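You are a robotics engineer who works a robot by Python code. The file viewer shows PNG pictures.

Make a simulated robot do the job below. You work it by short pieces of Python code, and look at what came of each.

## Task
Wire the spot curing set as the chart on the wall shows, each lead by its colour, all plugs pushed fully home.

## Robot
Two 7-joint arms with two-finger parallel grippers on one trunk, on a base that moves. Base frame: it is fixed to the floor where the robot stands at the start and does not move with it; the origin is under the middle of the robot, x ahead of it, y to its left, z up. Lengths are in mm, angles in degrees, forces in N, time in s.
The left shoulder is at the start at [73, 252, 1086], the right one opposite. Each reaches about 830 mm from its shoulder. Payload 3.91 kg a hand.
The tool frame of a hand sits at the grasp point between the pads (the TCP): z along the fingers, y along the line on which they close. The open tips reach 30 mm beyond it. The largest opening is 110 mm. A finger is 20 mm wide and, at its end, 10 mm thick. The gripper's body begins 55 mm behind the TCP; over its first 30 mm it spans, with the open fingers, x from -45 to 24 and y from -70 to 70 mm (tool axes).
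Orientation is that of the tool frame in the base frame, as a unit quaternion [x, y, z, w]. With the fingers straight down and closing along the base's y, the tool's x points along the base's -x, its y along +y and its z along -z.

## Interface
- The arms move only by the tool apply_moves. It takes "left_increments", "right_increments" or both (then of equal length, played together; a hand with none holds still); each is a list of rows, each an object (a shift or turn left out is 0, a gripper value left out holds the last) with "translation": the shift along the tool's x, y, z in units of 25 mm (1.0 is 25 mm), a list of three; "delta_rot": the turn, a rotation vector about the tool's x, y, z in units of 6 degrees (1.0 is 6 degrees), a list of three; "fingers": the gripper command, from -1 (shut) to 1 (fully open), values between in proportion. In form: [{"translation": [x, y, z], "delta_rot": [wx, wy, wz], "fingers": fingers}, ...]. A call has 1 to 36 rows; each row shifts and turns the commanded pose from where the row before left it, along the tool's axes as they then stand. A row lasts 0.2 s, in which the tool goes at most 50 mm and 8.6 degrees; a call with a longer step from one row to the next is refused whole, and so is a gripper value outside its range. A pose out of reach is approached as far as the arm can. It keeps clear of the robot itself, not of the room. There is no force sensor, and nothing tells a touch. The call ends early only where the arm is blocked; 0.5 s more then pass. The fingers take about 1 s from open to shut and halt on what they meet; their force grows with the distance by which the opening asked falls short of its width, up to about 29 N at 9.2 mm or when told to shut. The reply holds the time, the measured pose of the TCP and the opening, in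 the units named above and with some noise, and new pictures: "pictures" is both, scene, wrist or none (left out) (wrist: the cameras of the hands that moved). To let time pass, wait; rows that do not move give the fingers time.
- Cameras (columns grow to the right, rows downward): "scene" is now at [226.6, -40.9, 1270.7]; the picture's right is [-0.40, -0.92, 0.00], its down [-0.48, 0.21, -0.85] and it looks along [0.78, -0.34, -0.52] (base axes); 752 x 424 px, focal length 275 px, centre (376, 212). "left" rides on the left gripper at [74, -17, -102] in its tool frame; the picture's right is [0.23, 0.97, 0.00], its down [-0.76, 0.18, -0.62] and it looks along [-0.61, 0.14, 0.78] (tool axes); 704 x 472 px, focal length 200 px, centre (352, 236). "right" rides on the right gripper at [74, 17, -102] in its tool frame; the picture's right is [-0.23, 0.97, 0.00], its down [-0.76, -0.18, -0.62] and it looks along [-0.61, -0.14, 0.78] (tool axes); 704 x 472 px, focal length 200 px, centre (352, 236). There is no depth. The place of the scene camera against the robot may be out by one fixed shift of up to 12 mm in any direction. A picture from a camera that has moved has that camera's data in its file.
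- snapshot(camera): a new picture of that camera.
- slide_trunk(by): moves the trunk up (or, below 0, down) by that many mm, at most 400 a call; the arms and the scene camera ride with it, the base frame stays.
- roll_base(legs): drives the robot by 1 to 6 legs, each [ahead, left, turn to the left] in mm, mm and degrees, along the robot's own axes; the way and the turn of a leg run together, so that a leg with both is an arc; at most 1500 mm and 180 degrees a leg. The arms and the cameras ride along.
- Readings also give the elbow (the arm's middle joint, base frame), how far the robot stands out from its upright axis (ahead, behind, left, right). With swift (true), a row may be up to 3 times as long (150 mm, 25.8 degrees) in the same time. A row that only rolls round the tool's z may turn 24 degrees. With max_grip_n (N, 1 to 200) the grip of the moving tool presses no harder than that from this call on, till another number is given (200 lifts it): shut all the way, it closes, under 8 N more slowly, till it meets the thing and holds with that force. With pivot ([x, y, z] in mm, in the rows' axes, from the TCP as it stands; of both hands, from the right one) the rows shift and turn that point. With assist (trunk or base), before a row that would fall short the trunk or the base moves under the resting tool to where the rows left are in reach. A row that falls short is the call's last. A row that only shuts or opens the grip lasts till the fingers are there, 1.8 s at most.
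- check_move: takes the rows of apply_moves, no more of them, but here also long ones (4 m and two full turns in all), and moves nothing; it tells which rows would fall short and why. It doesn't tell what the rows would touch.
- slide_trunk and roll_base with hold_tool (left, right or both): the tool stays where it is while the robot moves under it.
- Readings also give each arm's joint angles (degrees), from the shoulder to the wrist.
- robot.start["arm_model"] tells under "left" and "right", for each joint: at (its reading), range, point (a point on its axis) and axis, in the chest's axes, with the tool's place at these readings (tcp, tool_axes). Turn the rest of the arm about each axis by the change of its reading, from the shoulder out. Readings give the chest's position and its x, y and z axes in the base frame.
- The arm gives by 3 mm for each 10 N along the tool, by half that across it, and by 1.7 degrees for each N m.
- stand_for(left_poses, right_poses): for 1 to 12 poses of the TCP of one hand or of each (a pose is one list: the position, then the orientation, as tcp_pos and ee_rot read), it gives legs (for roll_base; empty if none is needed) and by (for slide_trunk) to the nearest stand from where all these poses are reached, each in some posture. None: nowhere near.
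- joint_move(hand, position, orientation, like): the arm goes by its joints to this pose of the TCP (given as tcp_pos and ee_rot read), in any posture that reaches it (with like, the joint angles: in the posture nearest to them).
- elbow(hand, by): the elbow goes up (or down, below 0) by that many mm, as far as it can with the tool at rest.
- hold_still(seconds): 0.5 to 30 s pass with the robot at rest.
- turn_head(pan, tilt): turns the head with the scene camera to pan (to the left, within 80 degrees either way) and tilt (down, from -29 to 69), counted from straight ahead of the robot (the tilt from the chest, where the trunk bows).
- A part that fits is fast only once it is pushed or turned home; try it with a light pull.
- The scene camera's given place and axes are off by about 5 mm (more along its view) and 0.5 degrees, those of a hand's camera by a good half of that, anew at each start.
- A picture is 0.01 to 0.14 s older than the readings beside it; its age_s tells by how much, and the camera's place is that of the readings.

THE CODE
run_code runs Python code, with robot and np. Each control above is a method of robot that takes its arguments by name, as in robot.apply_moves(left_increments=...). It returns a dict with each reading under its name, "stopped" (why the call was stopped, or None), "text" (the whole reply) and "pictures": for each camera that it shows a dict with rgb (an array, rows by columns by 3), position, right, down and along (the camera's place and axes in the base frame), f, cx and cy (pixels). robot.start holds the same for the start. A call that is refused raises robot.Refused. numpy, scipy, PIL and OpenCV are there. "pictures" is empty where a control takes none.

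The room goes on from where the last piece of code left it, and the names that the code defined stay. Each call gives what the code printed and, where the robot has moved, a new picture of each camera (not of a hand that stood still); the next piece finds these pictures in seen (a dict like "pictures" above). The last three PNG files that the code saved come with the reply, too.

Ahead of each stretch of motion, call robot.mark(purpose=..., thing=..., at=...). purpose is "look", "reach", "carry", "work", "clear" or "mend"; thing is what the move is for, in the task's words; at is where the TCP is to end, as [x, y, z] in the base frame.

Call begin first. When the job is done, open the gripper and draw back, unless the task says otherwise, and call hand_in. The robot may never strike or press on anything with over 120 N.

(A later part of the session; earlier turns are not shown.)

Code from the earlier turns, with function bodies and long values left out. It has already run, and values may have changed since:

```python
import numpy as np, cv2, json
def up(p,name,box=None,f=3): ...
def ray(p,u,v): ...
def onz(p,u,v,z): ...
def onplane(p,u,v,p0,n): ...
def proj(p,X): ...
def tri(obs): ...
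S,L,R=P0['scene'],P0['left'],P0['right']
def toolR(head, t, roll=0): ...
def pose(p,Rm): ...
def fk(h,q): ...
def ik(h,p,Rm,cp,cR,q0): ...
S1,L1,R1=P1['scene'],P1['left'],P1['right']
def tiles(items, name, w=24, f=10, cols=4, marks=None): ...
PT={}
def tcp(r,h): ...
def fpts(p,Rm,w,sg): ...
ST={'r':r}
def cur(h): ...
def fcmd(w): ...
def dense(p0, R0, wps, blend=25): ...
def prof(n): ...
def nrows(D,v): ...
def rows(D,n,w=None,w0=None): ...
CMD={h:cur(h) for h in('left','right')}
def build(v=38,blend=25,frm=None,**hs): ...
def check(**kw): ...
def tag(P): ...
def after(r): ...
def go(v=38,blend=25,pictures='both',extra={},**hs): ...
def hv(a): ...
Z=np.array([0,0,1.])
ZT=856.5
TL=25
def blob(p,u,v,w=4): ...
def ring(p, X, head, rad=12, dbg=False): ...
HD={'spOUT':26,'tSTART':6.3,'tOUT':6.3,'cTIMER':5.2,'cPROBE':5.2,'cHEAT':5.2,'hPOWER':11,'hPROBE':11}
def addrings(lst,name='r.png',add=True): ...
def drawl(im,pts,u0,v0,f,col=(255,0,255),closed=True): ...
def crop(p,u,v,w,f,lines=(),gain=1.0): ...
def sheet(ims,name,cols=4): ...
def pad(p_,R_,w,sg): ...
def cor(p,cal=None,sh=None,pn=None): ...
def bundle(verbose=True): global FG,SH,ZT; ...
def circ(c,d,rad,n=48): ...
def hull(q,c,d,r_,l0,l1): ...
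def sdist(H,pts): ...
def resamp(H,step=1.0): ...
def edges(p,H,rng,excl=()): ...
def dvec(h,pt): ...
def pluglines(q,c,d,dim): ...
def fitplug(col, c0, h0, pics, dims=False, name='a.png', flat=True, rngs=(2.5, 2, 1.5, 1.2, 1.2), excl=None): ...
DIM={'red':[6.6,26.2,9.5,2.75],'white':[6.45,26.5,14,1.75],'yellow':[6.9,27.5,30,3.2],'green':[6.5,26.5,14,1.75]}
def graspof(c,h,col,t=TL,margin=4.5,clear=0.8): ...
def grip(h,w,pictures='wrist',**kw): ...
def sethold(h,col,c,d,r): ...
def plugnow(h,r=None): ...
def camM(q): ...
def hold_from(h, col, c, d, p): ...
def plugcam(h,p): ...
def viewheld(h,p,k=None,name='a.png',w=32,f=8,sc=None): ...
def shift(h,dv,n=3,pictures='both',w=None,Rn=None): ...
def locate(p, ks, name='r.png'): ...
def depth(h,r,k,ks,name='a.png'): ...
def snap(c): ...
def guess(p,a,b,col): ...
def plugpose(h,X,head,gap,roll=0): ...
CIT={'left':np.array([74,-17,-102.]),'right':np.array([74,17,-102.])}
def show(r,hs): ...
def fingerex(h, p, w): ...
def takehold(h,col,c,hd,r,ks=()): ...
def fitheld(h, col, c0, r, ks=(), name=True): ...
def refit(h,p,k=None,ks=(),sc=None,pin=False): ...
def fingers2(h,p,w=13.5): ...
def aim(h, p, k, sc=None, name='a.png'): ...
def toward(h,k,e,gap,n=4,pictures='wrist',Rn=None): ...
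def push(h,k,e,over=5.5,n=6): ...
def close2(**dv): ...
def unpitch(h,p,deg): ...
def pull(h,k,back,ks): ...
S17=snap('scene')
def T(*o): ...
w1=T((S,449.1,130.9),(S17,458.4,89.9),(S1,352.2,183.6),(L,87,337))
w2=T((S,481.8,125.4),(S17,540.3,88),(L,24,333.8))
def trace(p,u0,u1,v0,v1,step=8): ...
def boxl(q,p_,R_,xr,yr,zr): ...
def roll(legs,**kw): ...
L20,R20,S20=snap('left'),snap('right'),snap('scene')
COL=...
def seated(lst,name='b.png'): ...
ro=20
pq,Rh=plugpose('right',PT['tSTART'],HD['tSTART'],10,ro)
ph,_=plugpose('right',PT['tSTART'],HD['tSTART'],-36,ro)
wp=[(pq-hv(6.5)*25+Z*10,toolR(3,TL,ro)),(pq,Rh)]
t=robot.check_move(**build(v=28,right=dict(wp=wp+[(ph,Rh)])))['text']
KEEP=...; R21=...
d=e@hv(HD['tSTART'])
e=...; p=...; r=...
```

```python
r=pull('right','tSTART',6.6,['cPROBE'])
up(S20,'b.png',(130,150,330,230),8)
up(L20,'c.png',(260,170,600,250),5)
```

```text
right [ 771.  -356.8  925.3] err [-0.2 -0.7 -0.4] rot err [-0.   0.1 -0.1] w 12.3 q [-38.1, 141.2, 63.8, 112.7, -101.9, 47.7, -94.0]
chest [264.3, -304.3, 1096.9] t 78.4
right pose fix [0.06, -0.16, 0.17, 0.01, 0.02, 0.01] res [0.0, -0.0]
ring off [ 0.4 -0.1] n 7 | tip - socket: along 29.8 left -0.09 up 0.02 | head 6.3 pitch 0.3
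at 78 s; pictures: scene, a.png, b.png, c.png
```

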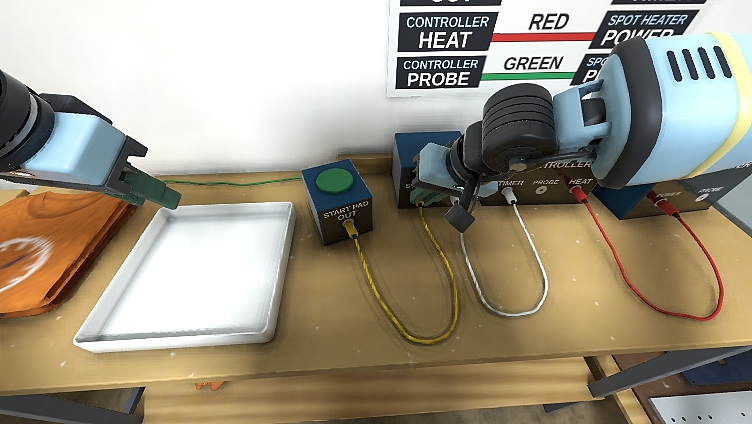

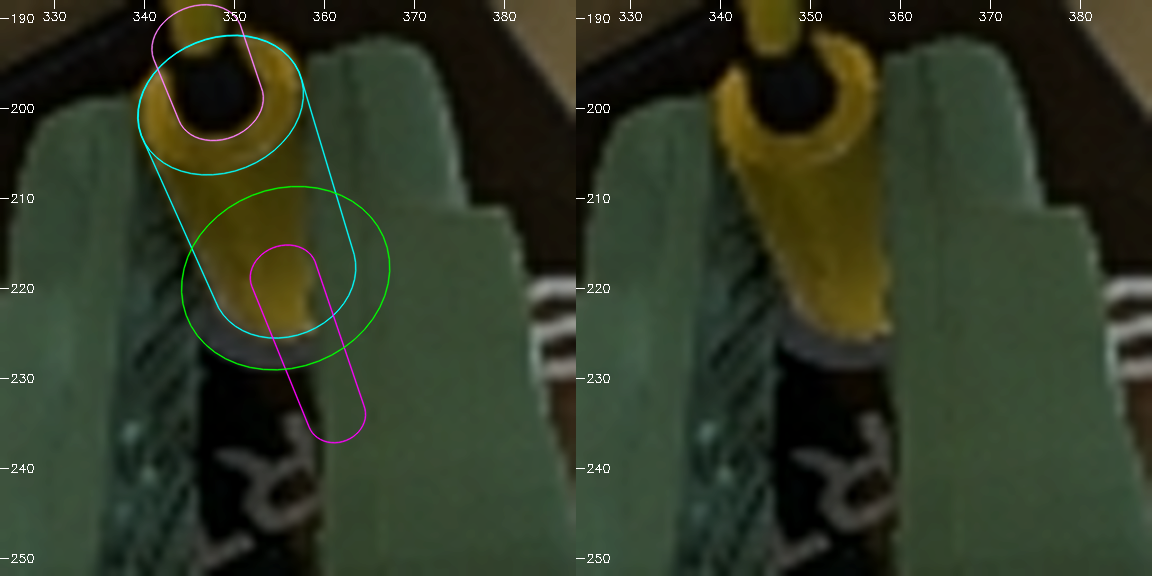

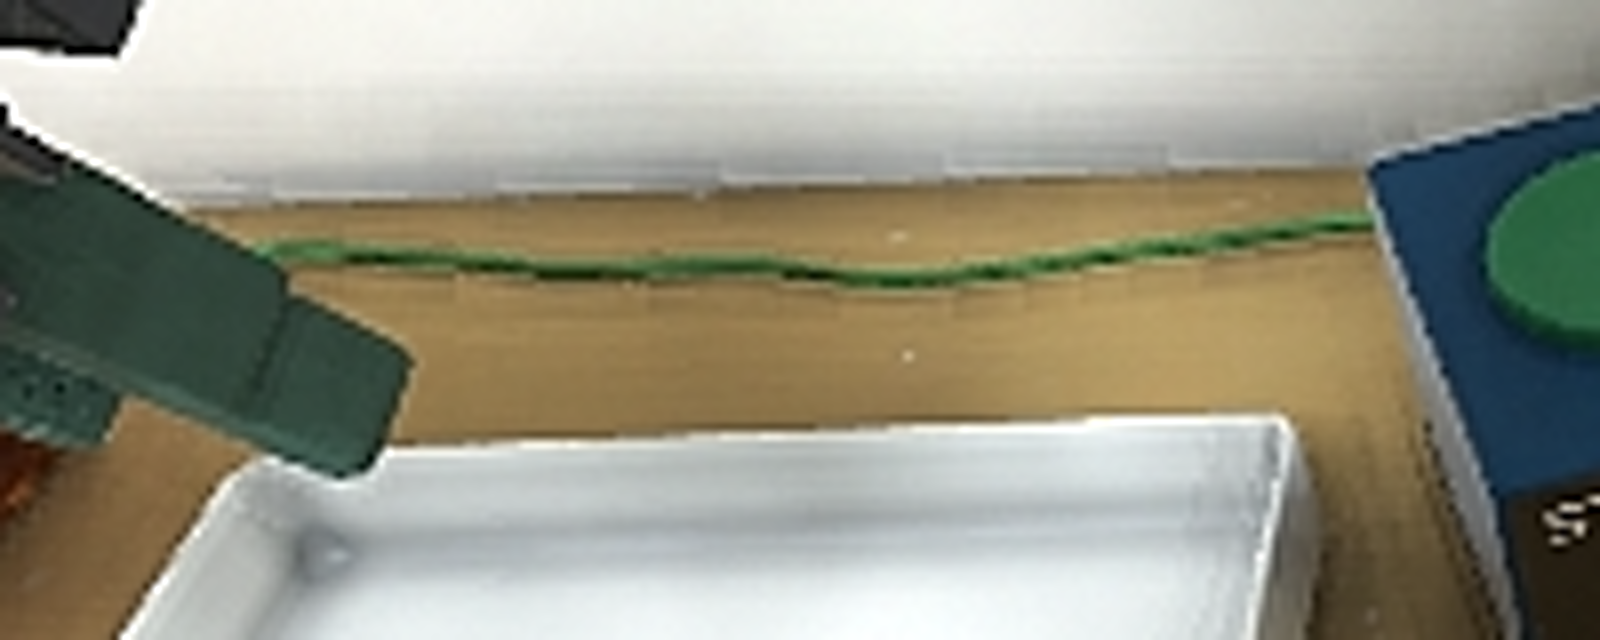

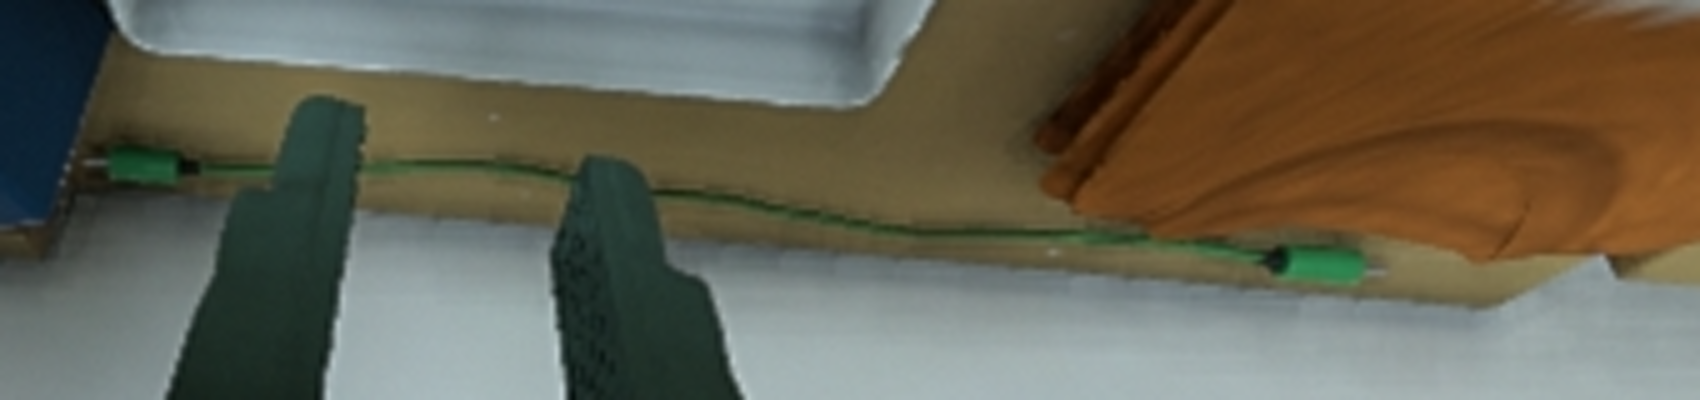

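```python
sp1=T((S20,*blob(S20,243.6,194.5,2)),(L20,*blob(L20,358.6,193.5,2)))
E=[onz(cor(S20),130+x/8,150+y/8,ZT) for x,y in[(220,210),(700,191),(1350,168)]]+[onz(cor(L20),260+x/5,170+y/5,ZT) for x,y in[(150,196),(450,218),(900,256),(1480,309)]]
E=np.array(E);print(E);k=np.polyfit(E[:,1],E[:,0],1);print('edge heading',np.degrees(np.arctan(-k[0])))
# more chart corners for the wall
tiles([(S20,395,88),(S20,481,86),(S20,575,84.5),(L20,110,270),(L20,176,277),(S17,276,94),(S17,363,92),(R20,640,410)],'a.png',w=12,f=14)
CAB=[onz(cor(S20),u,v,ZT+2) for u,v in trace(S20,164,300,182,182,6)]
for X in CAB: print(X,round((np.polyval(k,X[1])-X[0])*.993))
for nm,x,y in[('B rear',178,166),('B front',108,163),('A rear',1285,262),('A front',1365,268)]: print(nm,onz(cor(L20),260+x/5,170+y/5,ZT+7))
print('tray',[onz(cor(S20),u,v,z) for u,v,z in[(291,202,ZT+35),(160,207,ZT+35),(270,333,ZT+35),(73,341,ZT+35),(270,342,ZT),(92,352,ZT)]])
print('tray corner',T((S20,290.5,202.5),(L20,287,180)))
print('pad top',T((S20,301,170.5),(L20,275,212)))
```

```text
[818.4  -3.3 861.1] [[-0.0, -0.0], [-0.0, -0.1]]
[[ 864.7  202.3  860.8]
 [ 879.6   77.7  860.8]
 [ 899.   -95.6  860.8]
 [ 910.  -146.5  860.8]
 [ 891.4  -12.1  860.8]
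 [ 868.6  182.2  860.8]
 [ 843.1  424.5  860.8]]
edge heading 6.555590182764806
[835.5 168.6 862.8] 35
[837.8 157.2 862.8] 34
[846.9 149.5 862.8] 26
[846.1  72.3 862.8] 35
[847.8  60.4 862.8] 35
[848.5  48.  862.8] 36
[844.5  20.9 862.8] 43
[844.6   8.3 862.8] 44
[849.1 -15.3 862.8] 42
[852.6 -26.7 862.8] 40
[856.4 -38.2 862.8] 38
[860.  -49.8 862.8] 35
[861.7 -62.1 862.8] 35
[865.1 -73.9 862.8] 33
[869.1 -85.6 862.8] 30
[873.  -97.5 862.8] 28
B rear [ 872.4 -127.3  867.8]
B front [ 878.  -157.1  867.8]
A rear [822.9 316.1 867.8]
A front [819.  346.1 867.8]
tray [array([ 768.1, -120.7,  895.8]), array([743.7, 103.6, 895.8]), array([ 543.4, -154.1,  895.8]), array([522.4,  76.8, 895.8]), array([ 543.8, -144.2,  860.8]), array([520.3,  78.9, 860.8])]
[ 767.4 -120.1  896.9] [[-0.1, -0.7], [-0.1, -0.8]]
tray corner [ 767.4 -120.1  896.9]
[ 808.1 -137.   934.7] [[0.1, 0.4], [0.1, 0.4]]
pad top [ 808.1 -137.   934.7]
at 78 s; pictures: a.png
```

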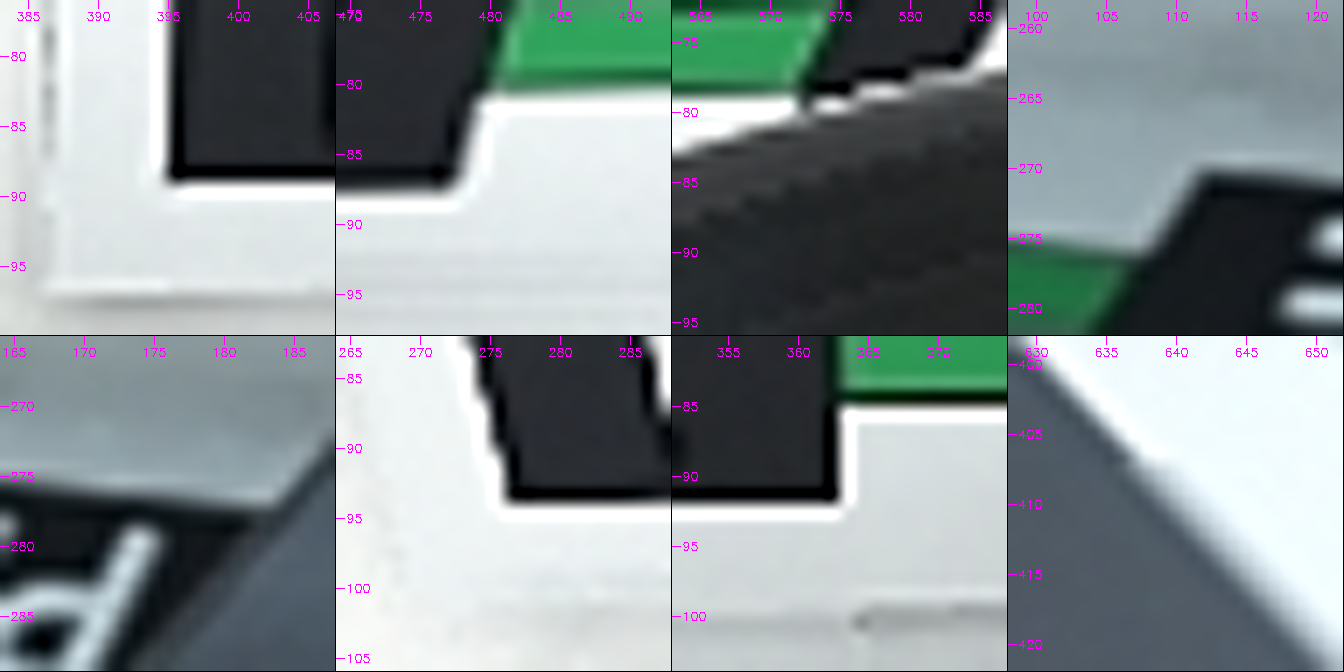

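```python
w3=T((S20,395,89.2),(S17,276.2,94),(S1,176.3,212.5));w4=T((S20,477.7,87.7),(S17,363,92),(L20,112,270),(S1,261,198.6))
W=np.array([w1,w2,w3,w4]);kw=np.polyfit(W[:,1],W[:,0],1);print('chart heading',np.degrees(np.arctan(-kw[0])),'chart x at y=0',kw[1],'edge x at y=0',k[1])
nW=hv(6.5);print(W@nW,E@nW)
def hullpts(w):
    P=[[x,y,z] for x in(-24,24) for y in(-62,62) for z in(-55,-100)]+[[x,y,z] for x in(-45,) for y in(-25,25) for z in(-55,-100)]
    P+=[[x,sg*(w/2+y),z] for x in(-10,10) for sg in(-1,1) for y,z in((11,30),(17,5),(22,-55))]
    P+=[[45*np.cos(a),45*np.sin(a),z] for a in np.linspace(0,6.28,12) for z in(-110,-190)]
    return np.array(P,float)
for psi in(30,40,50):
    row=[]
    for t in(20,25,30,35,40):
        Rm=toolR(-83.5+psi,t);c=np.array([10,0,30.]);row.append(round(((hullpts(22)-c)@Rm.T@nW).max()))
    print(psi,row)
```

```text
[ 943.6 -297.6 1024.2] [[-0.2, 0.6], [5.5, -0.2], [-6.7, 0.7]]
[ 939.3 -445.8 1033.8] [[-0.3, -0.2], [0.0, -0.3], [-0.2, -0.5], [0.1, -0.0]]
chart heading 4.130116375259628 chart x at y=0 915.4393786666143 edge x at y=0 889.8682095765012
[881.2 882.5 903.8 882.8] [882.  882.7 882.4 887.5 884.3 883.6 885.8]
30 [55, 51, 47, 43, 39]
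40 [49, 44, 39, 34, 29]
50 [42, 36, 30, 27, 26]
at 78 s; pictures: none, as the robot has not moved
```

```python
DW=884
def pinchof(X,hd,t,dz=0.):
    Rm=toolR(hd,t);P=np.array([X[0],X[1],ZT+dz])-hv(hd)*1.2
    return P-Rm@np.array([10,0,30.]),Rm
GP,RP=pinchof([844.7,10],-38.5,30,-0.5);print(GP,'clear of wall',DW-((GP+hullpts(32)@RP.T)@nW).max())
p,Rm=CMD['right']
plan=dict(left=dict(wp=[(GP-RP[:,2]*75+Z*10,RP),(GP-RP[:,2]*35,RP)],w=32),right=dict(wp=[(p-Rm[:,2]*55,Rm),([670,-780,1030],toolR(-50,TL))]))
t=robot.check_move(**build(**plan))['text'];print(t)
check(left=dict(wp=[(GP-RP[:,2]*75+Z*10,RP),(GP,RP),(GP-RP[:,2]*80,RP),([740,60,1250],toolR(-45,40)),([620,-215,1250],toolR(-65,40))]))
if 'every row' in t:
    robot.mark(purpose='clear',thing='yellow lead',at=(p-Rm[:,2]*55).round().tolist())
    grip('right',32,'none')
    robot.mark(purpose='reach',thing='green lead',at=GP.round().tolist())
    r=go(v=38,**plan);L22,R22,S22=[r['pictures'][k] for k in('left','right','scene')];KEEP+=[L22,R22,S22]
    q=cor(L22);sheet([crop(L22,352,180,96,6,[(proj(q,np.array(CAB[3:])),(255,0,255),False),(proj(q,E[np.argsort(E[:,1])][1:5]),(0,255,255),False)])],'a.png')
```

```text
[838.8  14.7 891.3] clear of wall 9.837104462936736
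left hand would fall short: row 9, 10, 11, 12 (row 9: joint 7 at its end (1 is at the shoulder); short by 10.0 mm and 2.0 degrees; another posture of the arm reaches the last pose; with assist the robot looks for a place from which the rows are in reach)
rows 28
left hand would fall short: row 5, 6, 7, 11, 12, 14, 16, 17 (row 5: joint 7 at its end (1 is at the shoulder); short by 12.0 mm and 2.0 degrees; another posture of the arm reaches the last pose; with assist the robot looks for a place from which the rows are in reach)
at 78 s; pictures: scene
```

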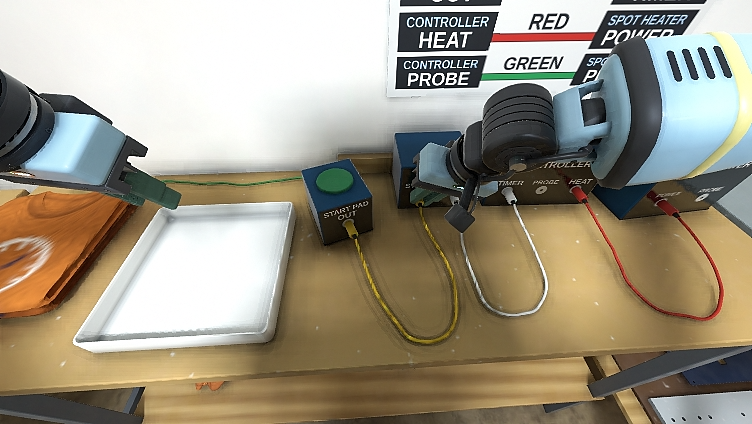

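```python
GP,RP=pinchof([844.7,10],51.5,30,-0.5);print(GP,'clear of wall',DW-((GP+hullpts(32)@RP.T)@nW).max(),'camera',GP+RP@CIT['left'])
p,Rm=CMD['right']
plan=dict(left=dict(wp=[(GP-RP[:,2]*75+Z*10,RP),(GP-RP[:,2]*35,RP)],w=32),right=dict(wp=[(p-Rm[:,2]*55,Rm),([670,-780,1030],toolR(-50,TL))]))
print(robot.check_move(**build(**plan))['text'])
base=[(GP-RP[:,2]*75+Z*10,RP),(GP,RP),(GP-RP[:,2]*60,RP),([780,0,1020],toolR(40,35)),([690,0,1260],toolR(10,55))]
check(v=70,left=dict(wp=base))
for dy in(0,80):
    o=np.array([0,dy,0])
    check(v=80,left=dict(wp=base+[(np.array([580,-165,1255])+o,toolR(0,55)),(np.array([590,-260,1120])+o,toolR(35,25)),(np.array([640,-400,980])+o,toolR(80,8)),(np.array([665,-450,915])+o,toolR(95,8))]))
```

```text
[840.    4.1 891.3] clear of wall 9.837104462936622 camera [781.7 -96.6 942.6]
every row is in reach
rows 14
every row is in reach
rows 22
left hand would fall short: row 13, 14, 15, 16, 17, 18, 19, 20, 21, 22 (row 13: the arm would meet the robot's body; short by 77.0 mm and 4.0 degrees; no clear posture reaches the last pose from here; it does with the base 71.0 mm ahead and -71.0 to the left; it does with the tool turned by [-19.0, -23.0, -3.0] degrees about the base axes; with assist the robot looks for a place from which the rows are in reach)
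rows 21
left hand would fall short: row 13, 14, 15, 16, 17, 18, 19, 20, 21 (row 13: the arm would meet the robot's body; short by 27.0 mm and 3.0 degrees; the last pose is in reach with the trunk moved by 100.0 mm; with assist the robot looks for a place from which the rows are in reach)
at 78 s; pictures: scene
```

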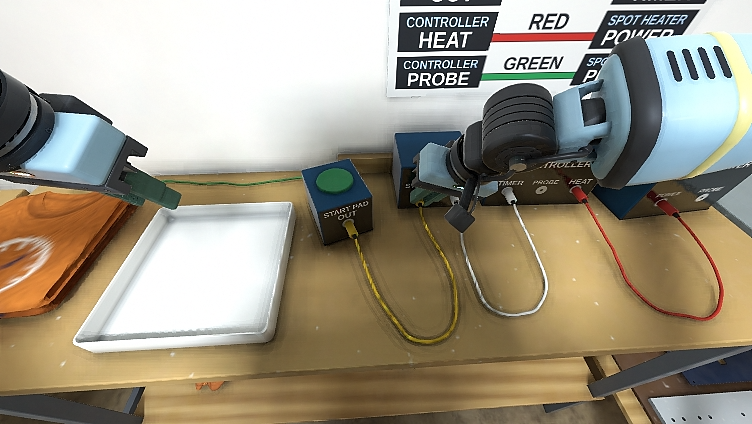

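```python
robot.mark(purpose='clear',thing='yellow lead',at=(p-Rm[:,2]*55).round().tolist())
grip('right',32,'none')
robot.mark(purpose='reach',thing='green lead',at=GP.round().tolist())
plan['right']=dict(wp=[(p-Rm[:,2]*55,Rm),([680,-620,1020],toolR(-45,TL))])
r=go(v=36,**plan);L22,R22,S22=[r['pictures'][k] for k in('left','right','scene')];KEEP+=[L22,R22,S22]
q=cor(L22);sheet([crop(L22,352,180,128,5,[(proj(q,np.array(CAB[:12])),(255,0,255),False),(proj(q,np.array([nW*DW+hv(96.5)*s_+Z*ZT for s_ in np.linspace(-180,300,9)])),(0,255,255),False)])],'a.png')
```

```text
right [ 771.1 -356.7  922.9] err [-0.1 -0.6 -2.7] rot err [ 0.1  0.1 -0.2] w 32.3 q [-38.1, 141.2, 63.7, 113.0, -102.1, 47.6, -93.6]
chest [263.9, -304.4, 1096.9] t 79.0
left [826.2 -10.8 919.1] err [-2.9 -1.2 -2.5] rot err [ 0.  -0.1 -0.1] w 32.3 q [132.4, 26.3, -109.0, 82.3, -107.5, 82.8, -78.3]
right [ 677.4 -620.5 1020.2] err [-2.6 -0.5  0.2] rot err [-0.1 -0.1 -0.3] w 32.3 q [-10.3, 113.3, 55.4, 130.7, -92.7, 96.4, -70.0]
chest [263.0, -305.0, 1098.6] t 81.8
at 82 s; pictures: scene, right, left, a.png
```

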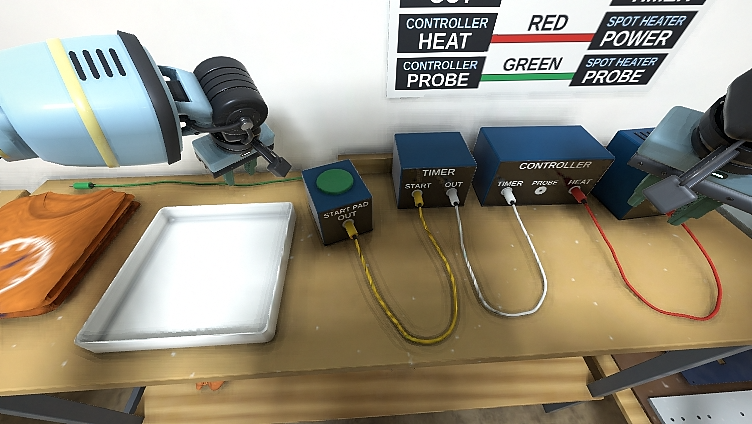

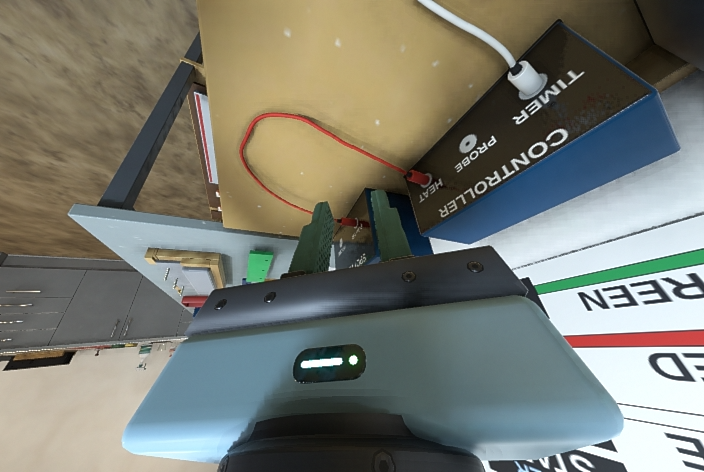

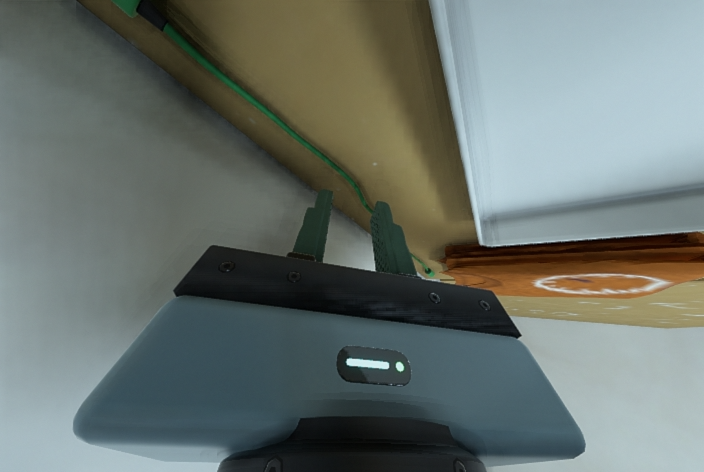

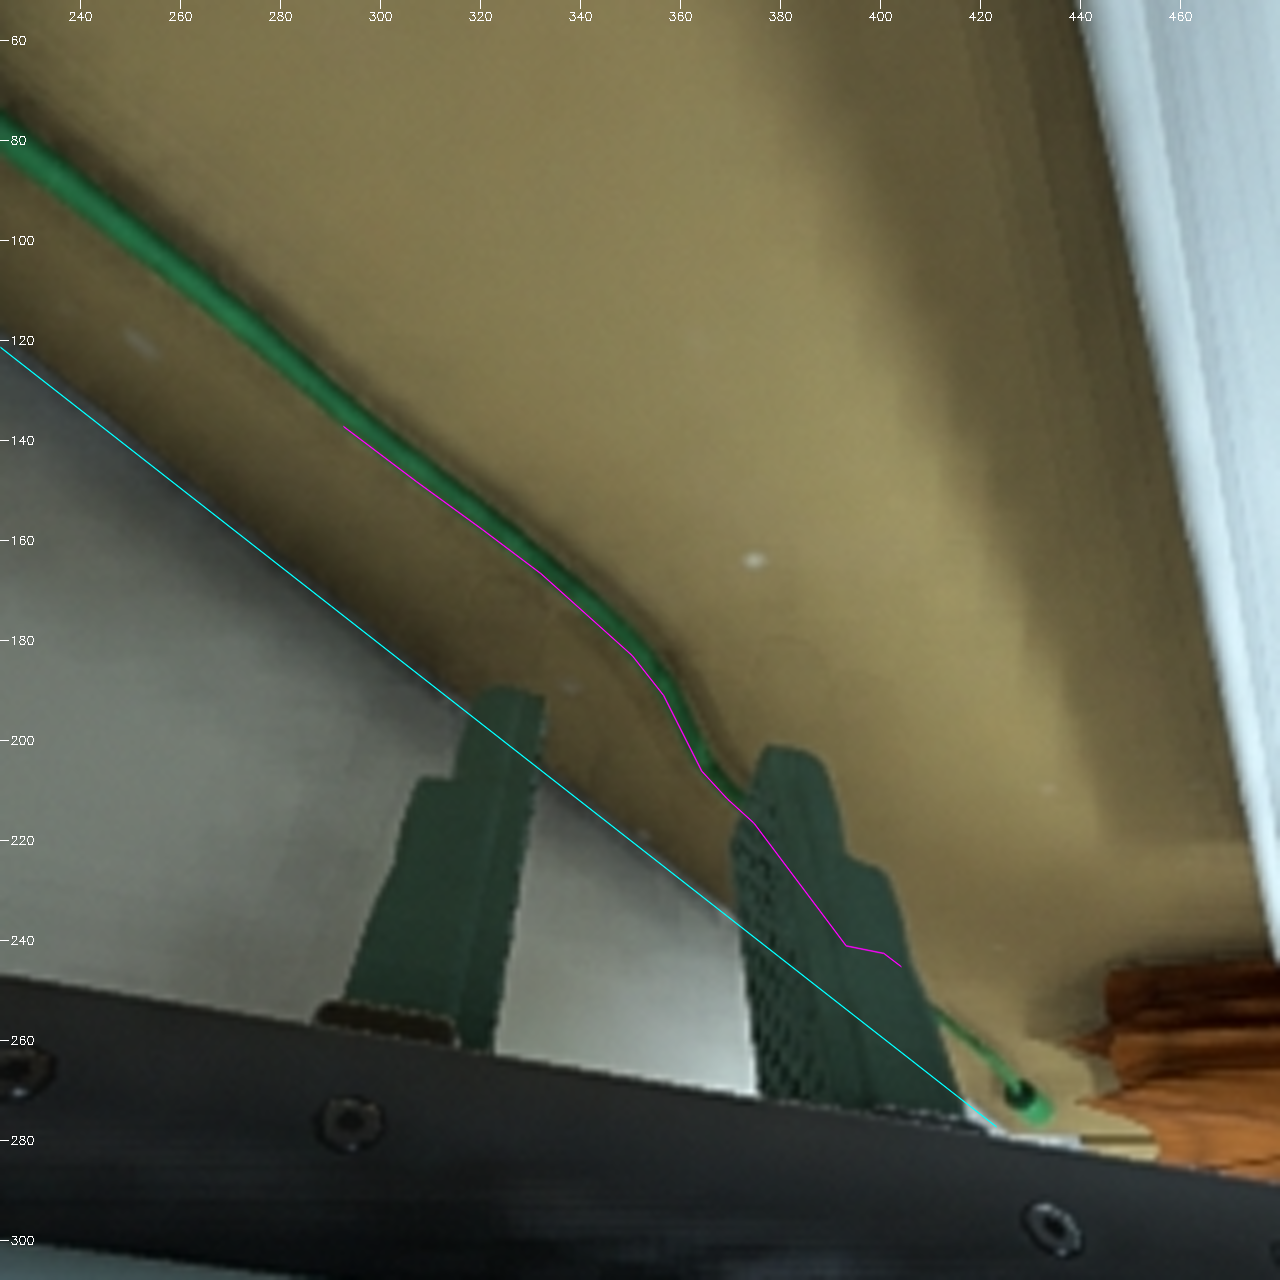

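```python
q=cor(L22);print('speck',onz(q,*blob(L22,374.7,164,4),ZT),sp1)
C2=[onz(q,u,v,ZT+1.8) for u,v in[(332,163.7),(345,174.5),(354.5,184),(360,193.5),(365.5,204)]]
for X in C2: print(X,round(DW-X@nW,1))
def actual(h,r=None):
    r=r or ST['r'];p,Rm=tcp(r,h)
    return (r['pictures'][h]['position']-Rm@CIT[h]) if h in r['pictures'] else p
print(actual('left'),tcp(r,'left')[0])
```

```text
speck [816.5  -4.5 860.8] [818.4  -3.3 861.1]
[847.5 -18.  862.6] 43.9
[843.8  -3.2 862.6] 46.0
[841.8  11.  862.6] 46.4
[843.3  25.8 862.6] 43.2
[845.7  44.7 862.6] 38.7
[826.2 -10.8 919.1] [827.4 -10.5 920. ]
at 82 s; pictures: none, as the robot has not moved
```

```python
GP,RP=pinchof([843.0,20],51.5,30,-1.5);dv=GP-actual('left');print(GP,dv)
r=shift('left',dv,6,'wrist');L23=r['pictures']['left'];KEEP.append(L23)
print(actual('left'),'speck',onz(cor(L23),*blob(L23,*proj(cor(L23),sp1),5),ZT))
sheet([crop(L23,352,195,48,10,(),1.5)],'a.png')
```

```text
[838.3  14.1 890.3] [ 12.1  24.9 -28.8]
left [840.5  13.1 892.1] err [-0.8 -2.3 -0.6] rot err [ 0.  -0.1 -0.1] w 32.4 q [130.8, 26.5, -112.1, 78.2, -107.9, 77.8, -80.7]
chest [264.1, -305.8, 1096.0] t 83.3
[840.5  13.1 892.1] speck [818.2  -2.8 860.8]
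at 83 s; pictures: scene, left, a.png
```

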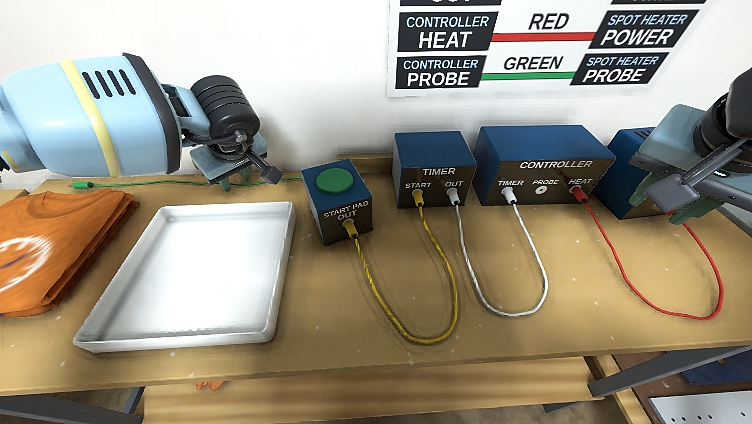

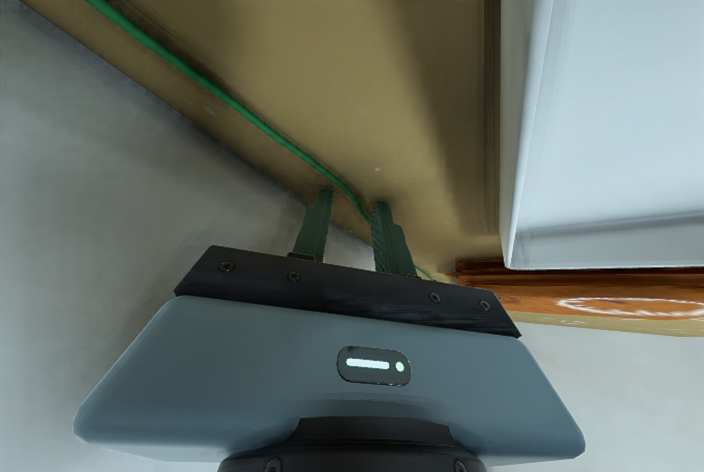

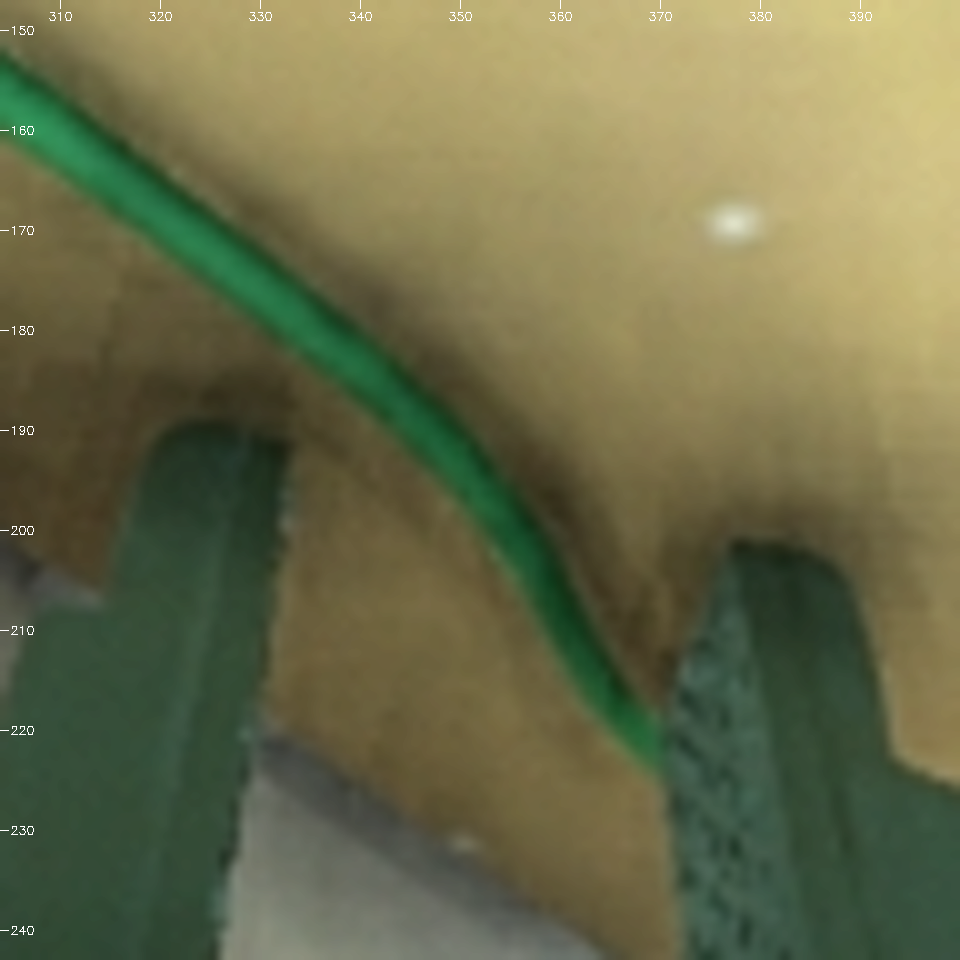

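```python
r=close2(left=[0,0,-1.5]);L24=r['pictures']['left'];KEEP.append(L24)
sheet([crop(L24,352,195,48,10,(),1.5)],'a.png')
```

```text
left [840.   12.9 891.9] err [-1.3 -2.5  0.7] rot err [ 0.  -0.1 -0.1] w 2.4 q [130.8, 26.6, -112.2, 78.3, -108.0, 77.9, -80.6]
chest [263.9, -306.0, 1096.1] t 84.0
at 84 s; pictures: scene, left, a.png
```

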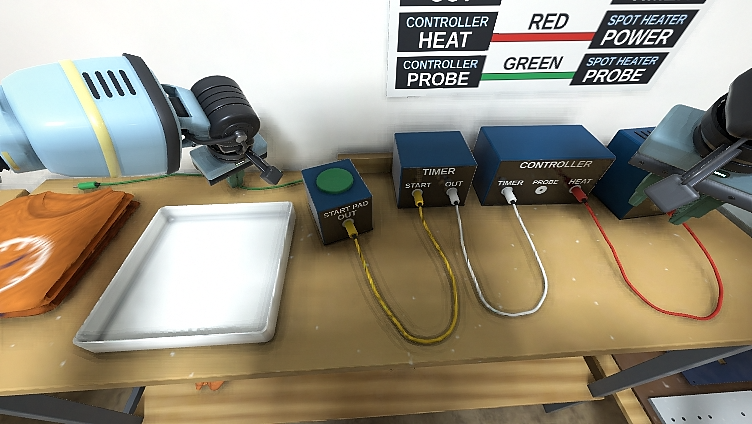

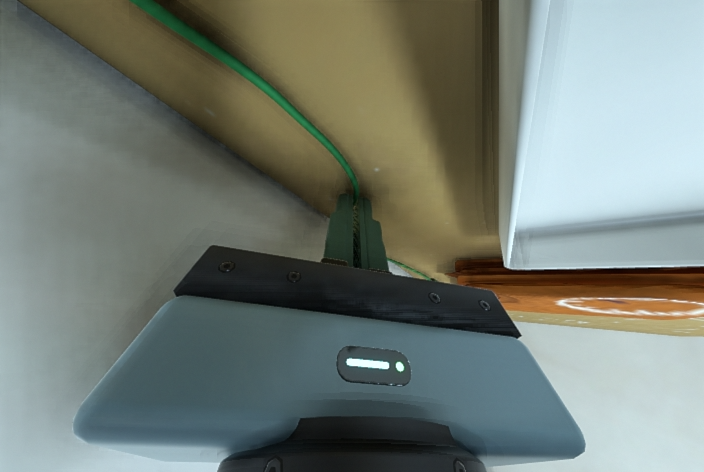

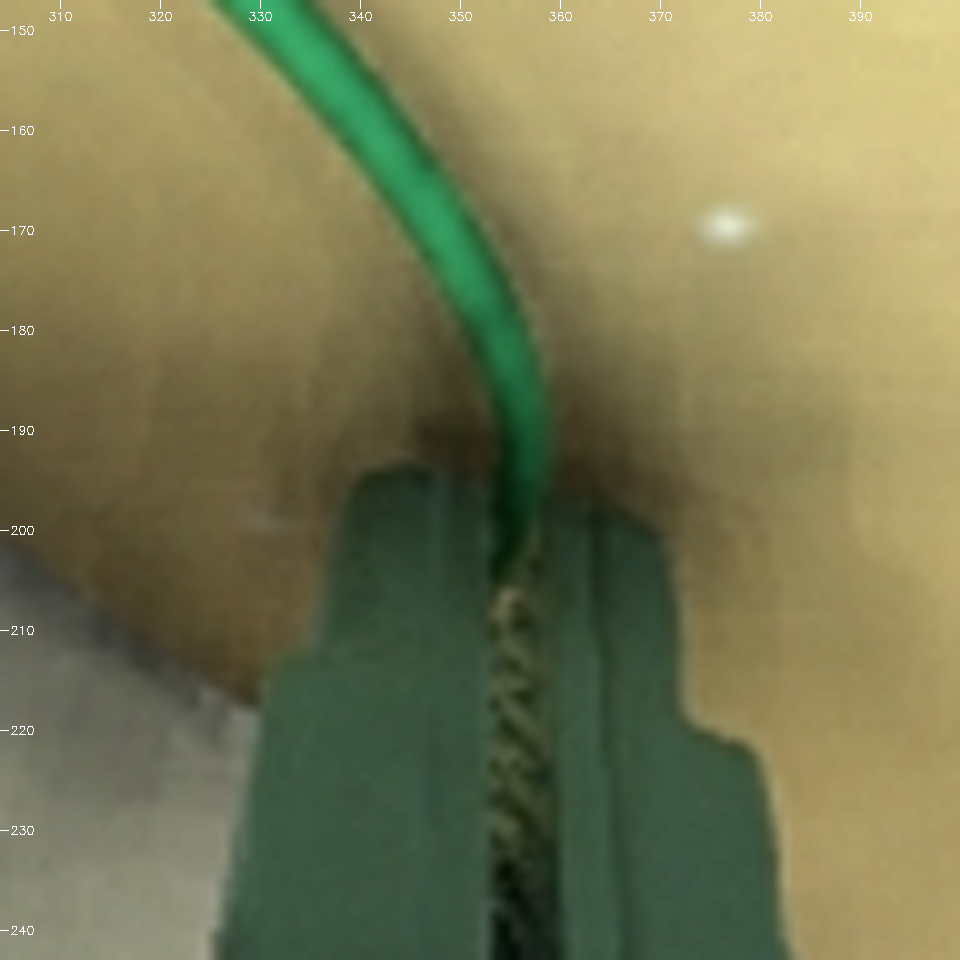

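```python
p0,R0=CMD['left']
base=[(p0-R0[:,2]*60,R0),([790,15,1030],toolR(42,35))]
for P_,hd,t in[([590,-20,1255],10,50),([570,-20,1255],0,50),([560,0,1255],10,45),([590,-40,1255],0,45),([590,0,1255],30,45),([620,-20,1255],10,45)]:
    t_=robot.check_move(**build(v=50,left=dict(wp=base+[([690,20,1230],toolR(15,50)),(P_,toolR(hd,t))])))['text'];print(P_,hd,t,t_[:170])
```

```text
[590, -20, 1255] 10 50 every row is in reach
[570, -20, 1255] 0 50 every row is in reach
[560, 0, 1255] 10 45 every row is in reach
[590, -40, 1255] 0 45 every row is in reach
[590, 0, 1255] 30 45 every row is in reach
[620, -20, 1255] 10 45 every row is in reach
at 84 s; pictures: scene
```

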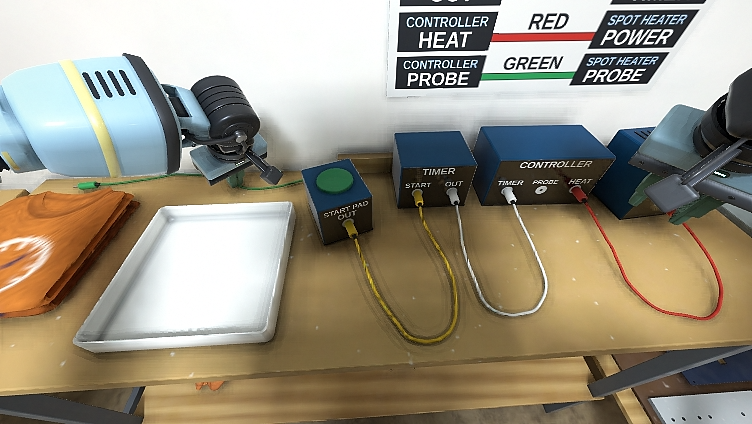

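```python
robot.mark(purpose='carry',thing='green lead',at=[590,-20,1260])
r=go(v=24,left=dict(wp=[(p0-R0[:,2]*55,R0),([800,25,1040],toolR(42,35))]));KEEP+=list(r['pictures'].values())
```

```text
left [ 796.7   22.7 1040.2] err [-3.3 -2.3  0.2] rot err [-0.1  0.1 -0.1] w 2.4 q [145.8, 36.2, -106.8, 93.7, -105.1, 86.9, -90.1]
chest [264.1, -305.9, 1096.0] t 86.3
at 86 s; pictures: scene, left
```

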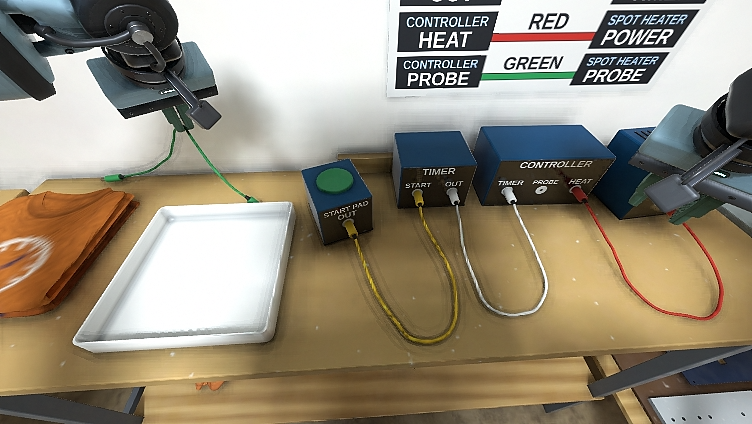

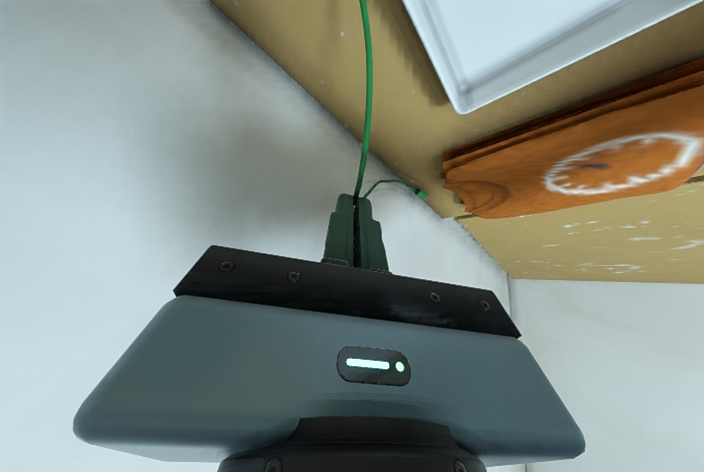

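```python
wp=[([780,45,1200],toolR(30,42)),([745,35,1262],toolR(22,45)),([610,-20,1262],toolR(12,45))]
t=robot.check_move(**build(v=22,blend=40,left=dict(wp=wp)))['text'];print(t)
if 'every row' in t:
    r=go(v=22,blend=40,left=dict(wp=wp));KEEP+=list(r['pictures'].values())
```

```text
every row is in reach
left [ 607.2  -23.  1262.3] err [-2.8 -3.   0.3] rot err [ 0.  -0.2  0. ] w 2.6 q [162.7, 50.3, -75.5, 117.2, -87.5, 104.4, -110.2]
chest [264.0, -305.7, 1094.9] t 91.0
at 91 s; pictures: scene, left
```

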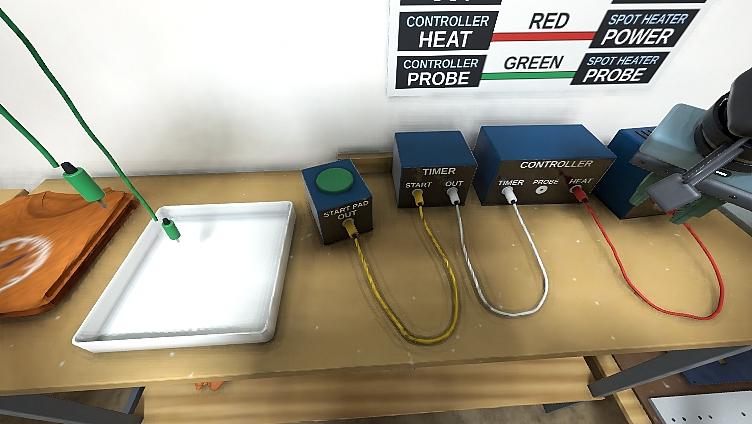

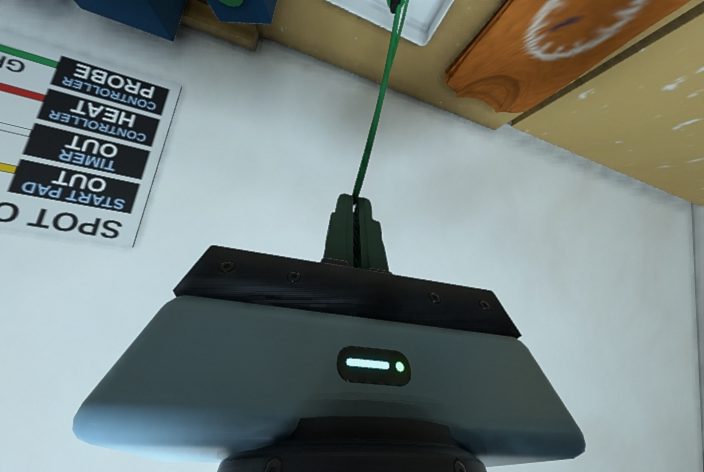

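```python
S25=snap('scene');L25=snap('left');R25=snap('right')
pc=actual('left')+CMD['left'][1]@[10,0,30];print('pinch',pc)
tiles([(S25,172,230),(S25,85,185),(L25,396,10),(L25,355,200)],'a.png',w=32,f=6)
for nm,u,v in[('A tip',178.5,241.5),('A rear',166,222),('B tip',106,207),('B rear',73,173)]:
    print(nm,onplane(cor(S25),u,v,pc,hv(12+90)))
```

```text
pinch [ 621.1  -20.1 1234. ]
A tip [634.8 -17.1 947.8]
A rear [639.9 -16.1 981. ]
B tip [ 595.6  -25.5 1053.7]
B rear [ 596.7  -25.2 1093.2]
at 94 s; pictures: a.png
```

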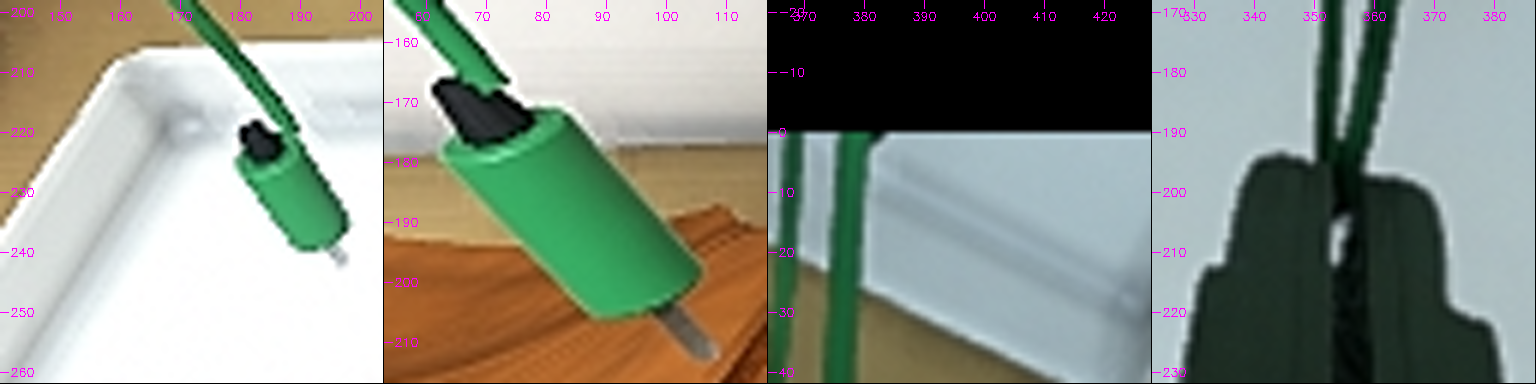

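```python
S25=snap('scene');q=cor(S25);im=S25['rgb'].astype(int)
m=((im[...,1]-im[...,0]>40)&(im[...,1]>90)).astype(np.uint8);m[:,300:]=0
m=cv2.morphologyEx(m,cv2.MORPH_OPEN,np.ones((6,6),np.uint8));n,lab,st,ce=cv2.connectedComponentsWithStats(m)
ims=[]
for i in range(1,n):
    u,v=ce[i]+.5;best=None
    for z in np.arange(880,1150,2.):
        X=onz(q,u,v,z);H=hull(q,X,np.array([0.02,0,-1.]),6.9,-13.4,13.4);a=cv2.contourArea(H.astype(np.float32))
        if best is None or abs(a-st[i,4]*1.05)<best[0]: best=(abs(a-st[i,4]*1.05),X,H)
    print('centre',best[1],'tip z',best[1][2]-27.5);ims.append(crop(S25,u,v,32,8,[(best[2],(255,0,255))]))
sheet(ims,'a.png')
```

```text
centre [1053.3  723.6  880. ] tip z 852.5
centre [ 598.4   -1.1 1068. ] tip z 1040.5
centre [695.   46.1 880. ] tip z 852.5
at 96 s; pictures: a.png
```

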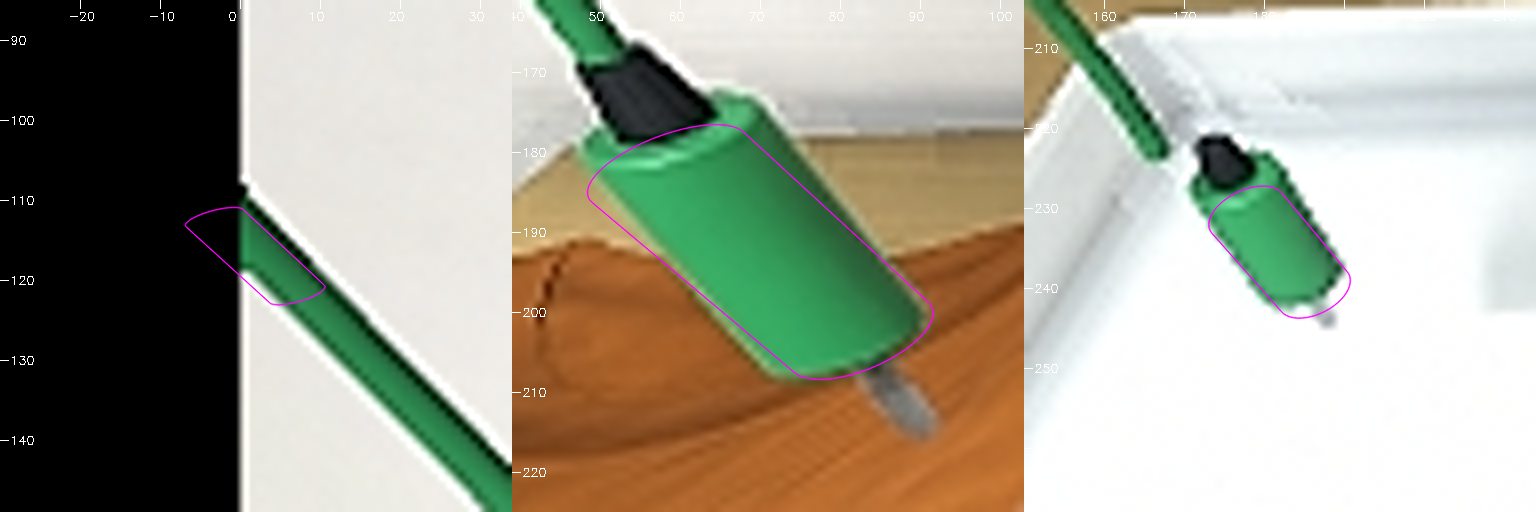

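```python
off=hv(7.8-90)*370;print(off)
Hi=(np.array([572,-10,1287.]),toolR(10,45))
lay=[([690,-500,1275],toolR(10,33,-15)),([712,-560,1262],toolR(10,30,-20)),([712,-560,1222],toolR(10,28,-20)),([680,-570,1170],toolR(10,20,-20)),([700,-720,1125],toolR(10,20,-25)),([745,-825,1090],toolR(10,20,-30)),([745,-825,1065],toolR(10,20,-30)),([690,-795,990],toolR(25,10,-30)),([615,-740,925],toolR(40,5,-25))]
def tryp(wps,v=60):
    return robot.check_move(**build(v=v,blend=10,left=dict(wp=[Hi]+[(np.array(a)-off,b) for a,b in wps])))['text']
for i in(2,4,6,9): print(i,tryp(lay[:i])[:330])
print('grey table',onz(cor(R1),241,27,857),onz(cor(R1),328,262,857),T((R1,241,27),(S,710,253),(R22,68,211)))
```

```text
[  50.2 -366.6    0. ]
2 left hand would fall short: row 4, 5, 6, 7 (row 4: the arm would meet the robot's body; short by 43.0 mm and 5.0 degrees; the last pose is in reach with the trunk moved by 50.0 mm; with assist the robot looks for a place from which the rows are in reach)
4 left hand would fall short: row 3, 4, 5, 6, 7, 8 (row 3: the arm would meet the robot's body; short by 10.0 mm and 1.0 degrees; another posture of the arm reaches the last pose; with assist the robot looks for a place from which the rows are in reach)
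6 left hand would fall short: row 3, 4, 5, 6, 7, 8, 9, 10, 11, 12, 13 (row 3: the arm would meet the robot's body; short by 7.0 mm and 1.0 degrees; another posture of the arm reaches the last pose; with assist the robot looks for a place from which the rows are in reach)
9 left hand would fall short: row 3, 4, 5, 6, 7, 8, 9, 10, 11, 12, 13, 14, 15, 16, 17 (row 3: the arm would meet the robot's body; short by 9.0 mm and 1.0 degrees; another posture of the arm reaches the last pose; with assist the robot looks for a place from which the rows are in reach)
[ 381.1 -999.4  845.4] [[0.3, 0.2], [2.8, -2.0], [1.9, -3.6]]
grey table [ 382.7 -995.5  857. ] [ 946.3 -944.1  857. ] [ 381.1 -999.4  845.4]
at 99 s; pictures: scene
```

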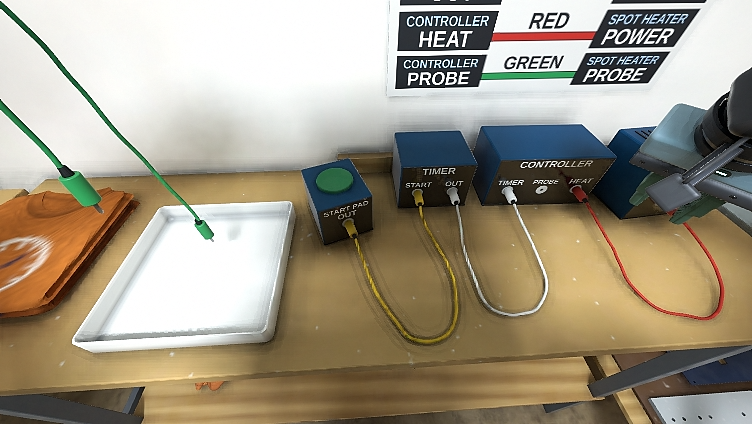

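```python
Hi=(np.array([610,-20,1290.]),toolR(12,45))
for back,side in((80,370),(120,370),(100,400)):
    off=hv(7.8-90)*side-hv(7.8)*back;print(back,side,off)
    print(tryp(lay)[:300])
```

```text
80 370 [ -29.  -377.4    0. ]
every row is in reach
120 370 [ -68.7 -382.9    0. ]
left hand would fall short: row 12 (row 12: the arm would meet the robot's body; short by 16.0 mm and 1.0 degrees; another posture of the arm reaches the last pose; with assist the robot looks for a place from which the rows are in reach)
100 400 [ -44.8 -409.9    0. ]
every row is in reach
at 102 s; pictures: scene
```

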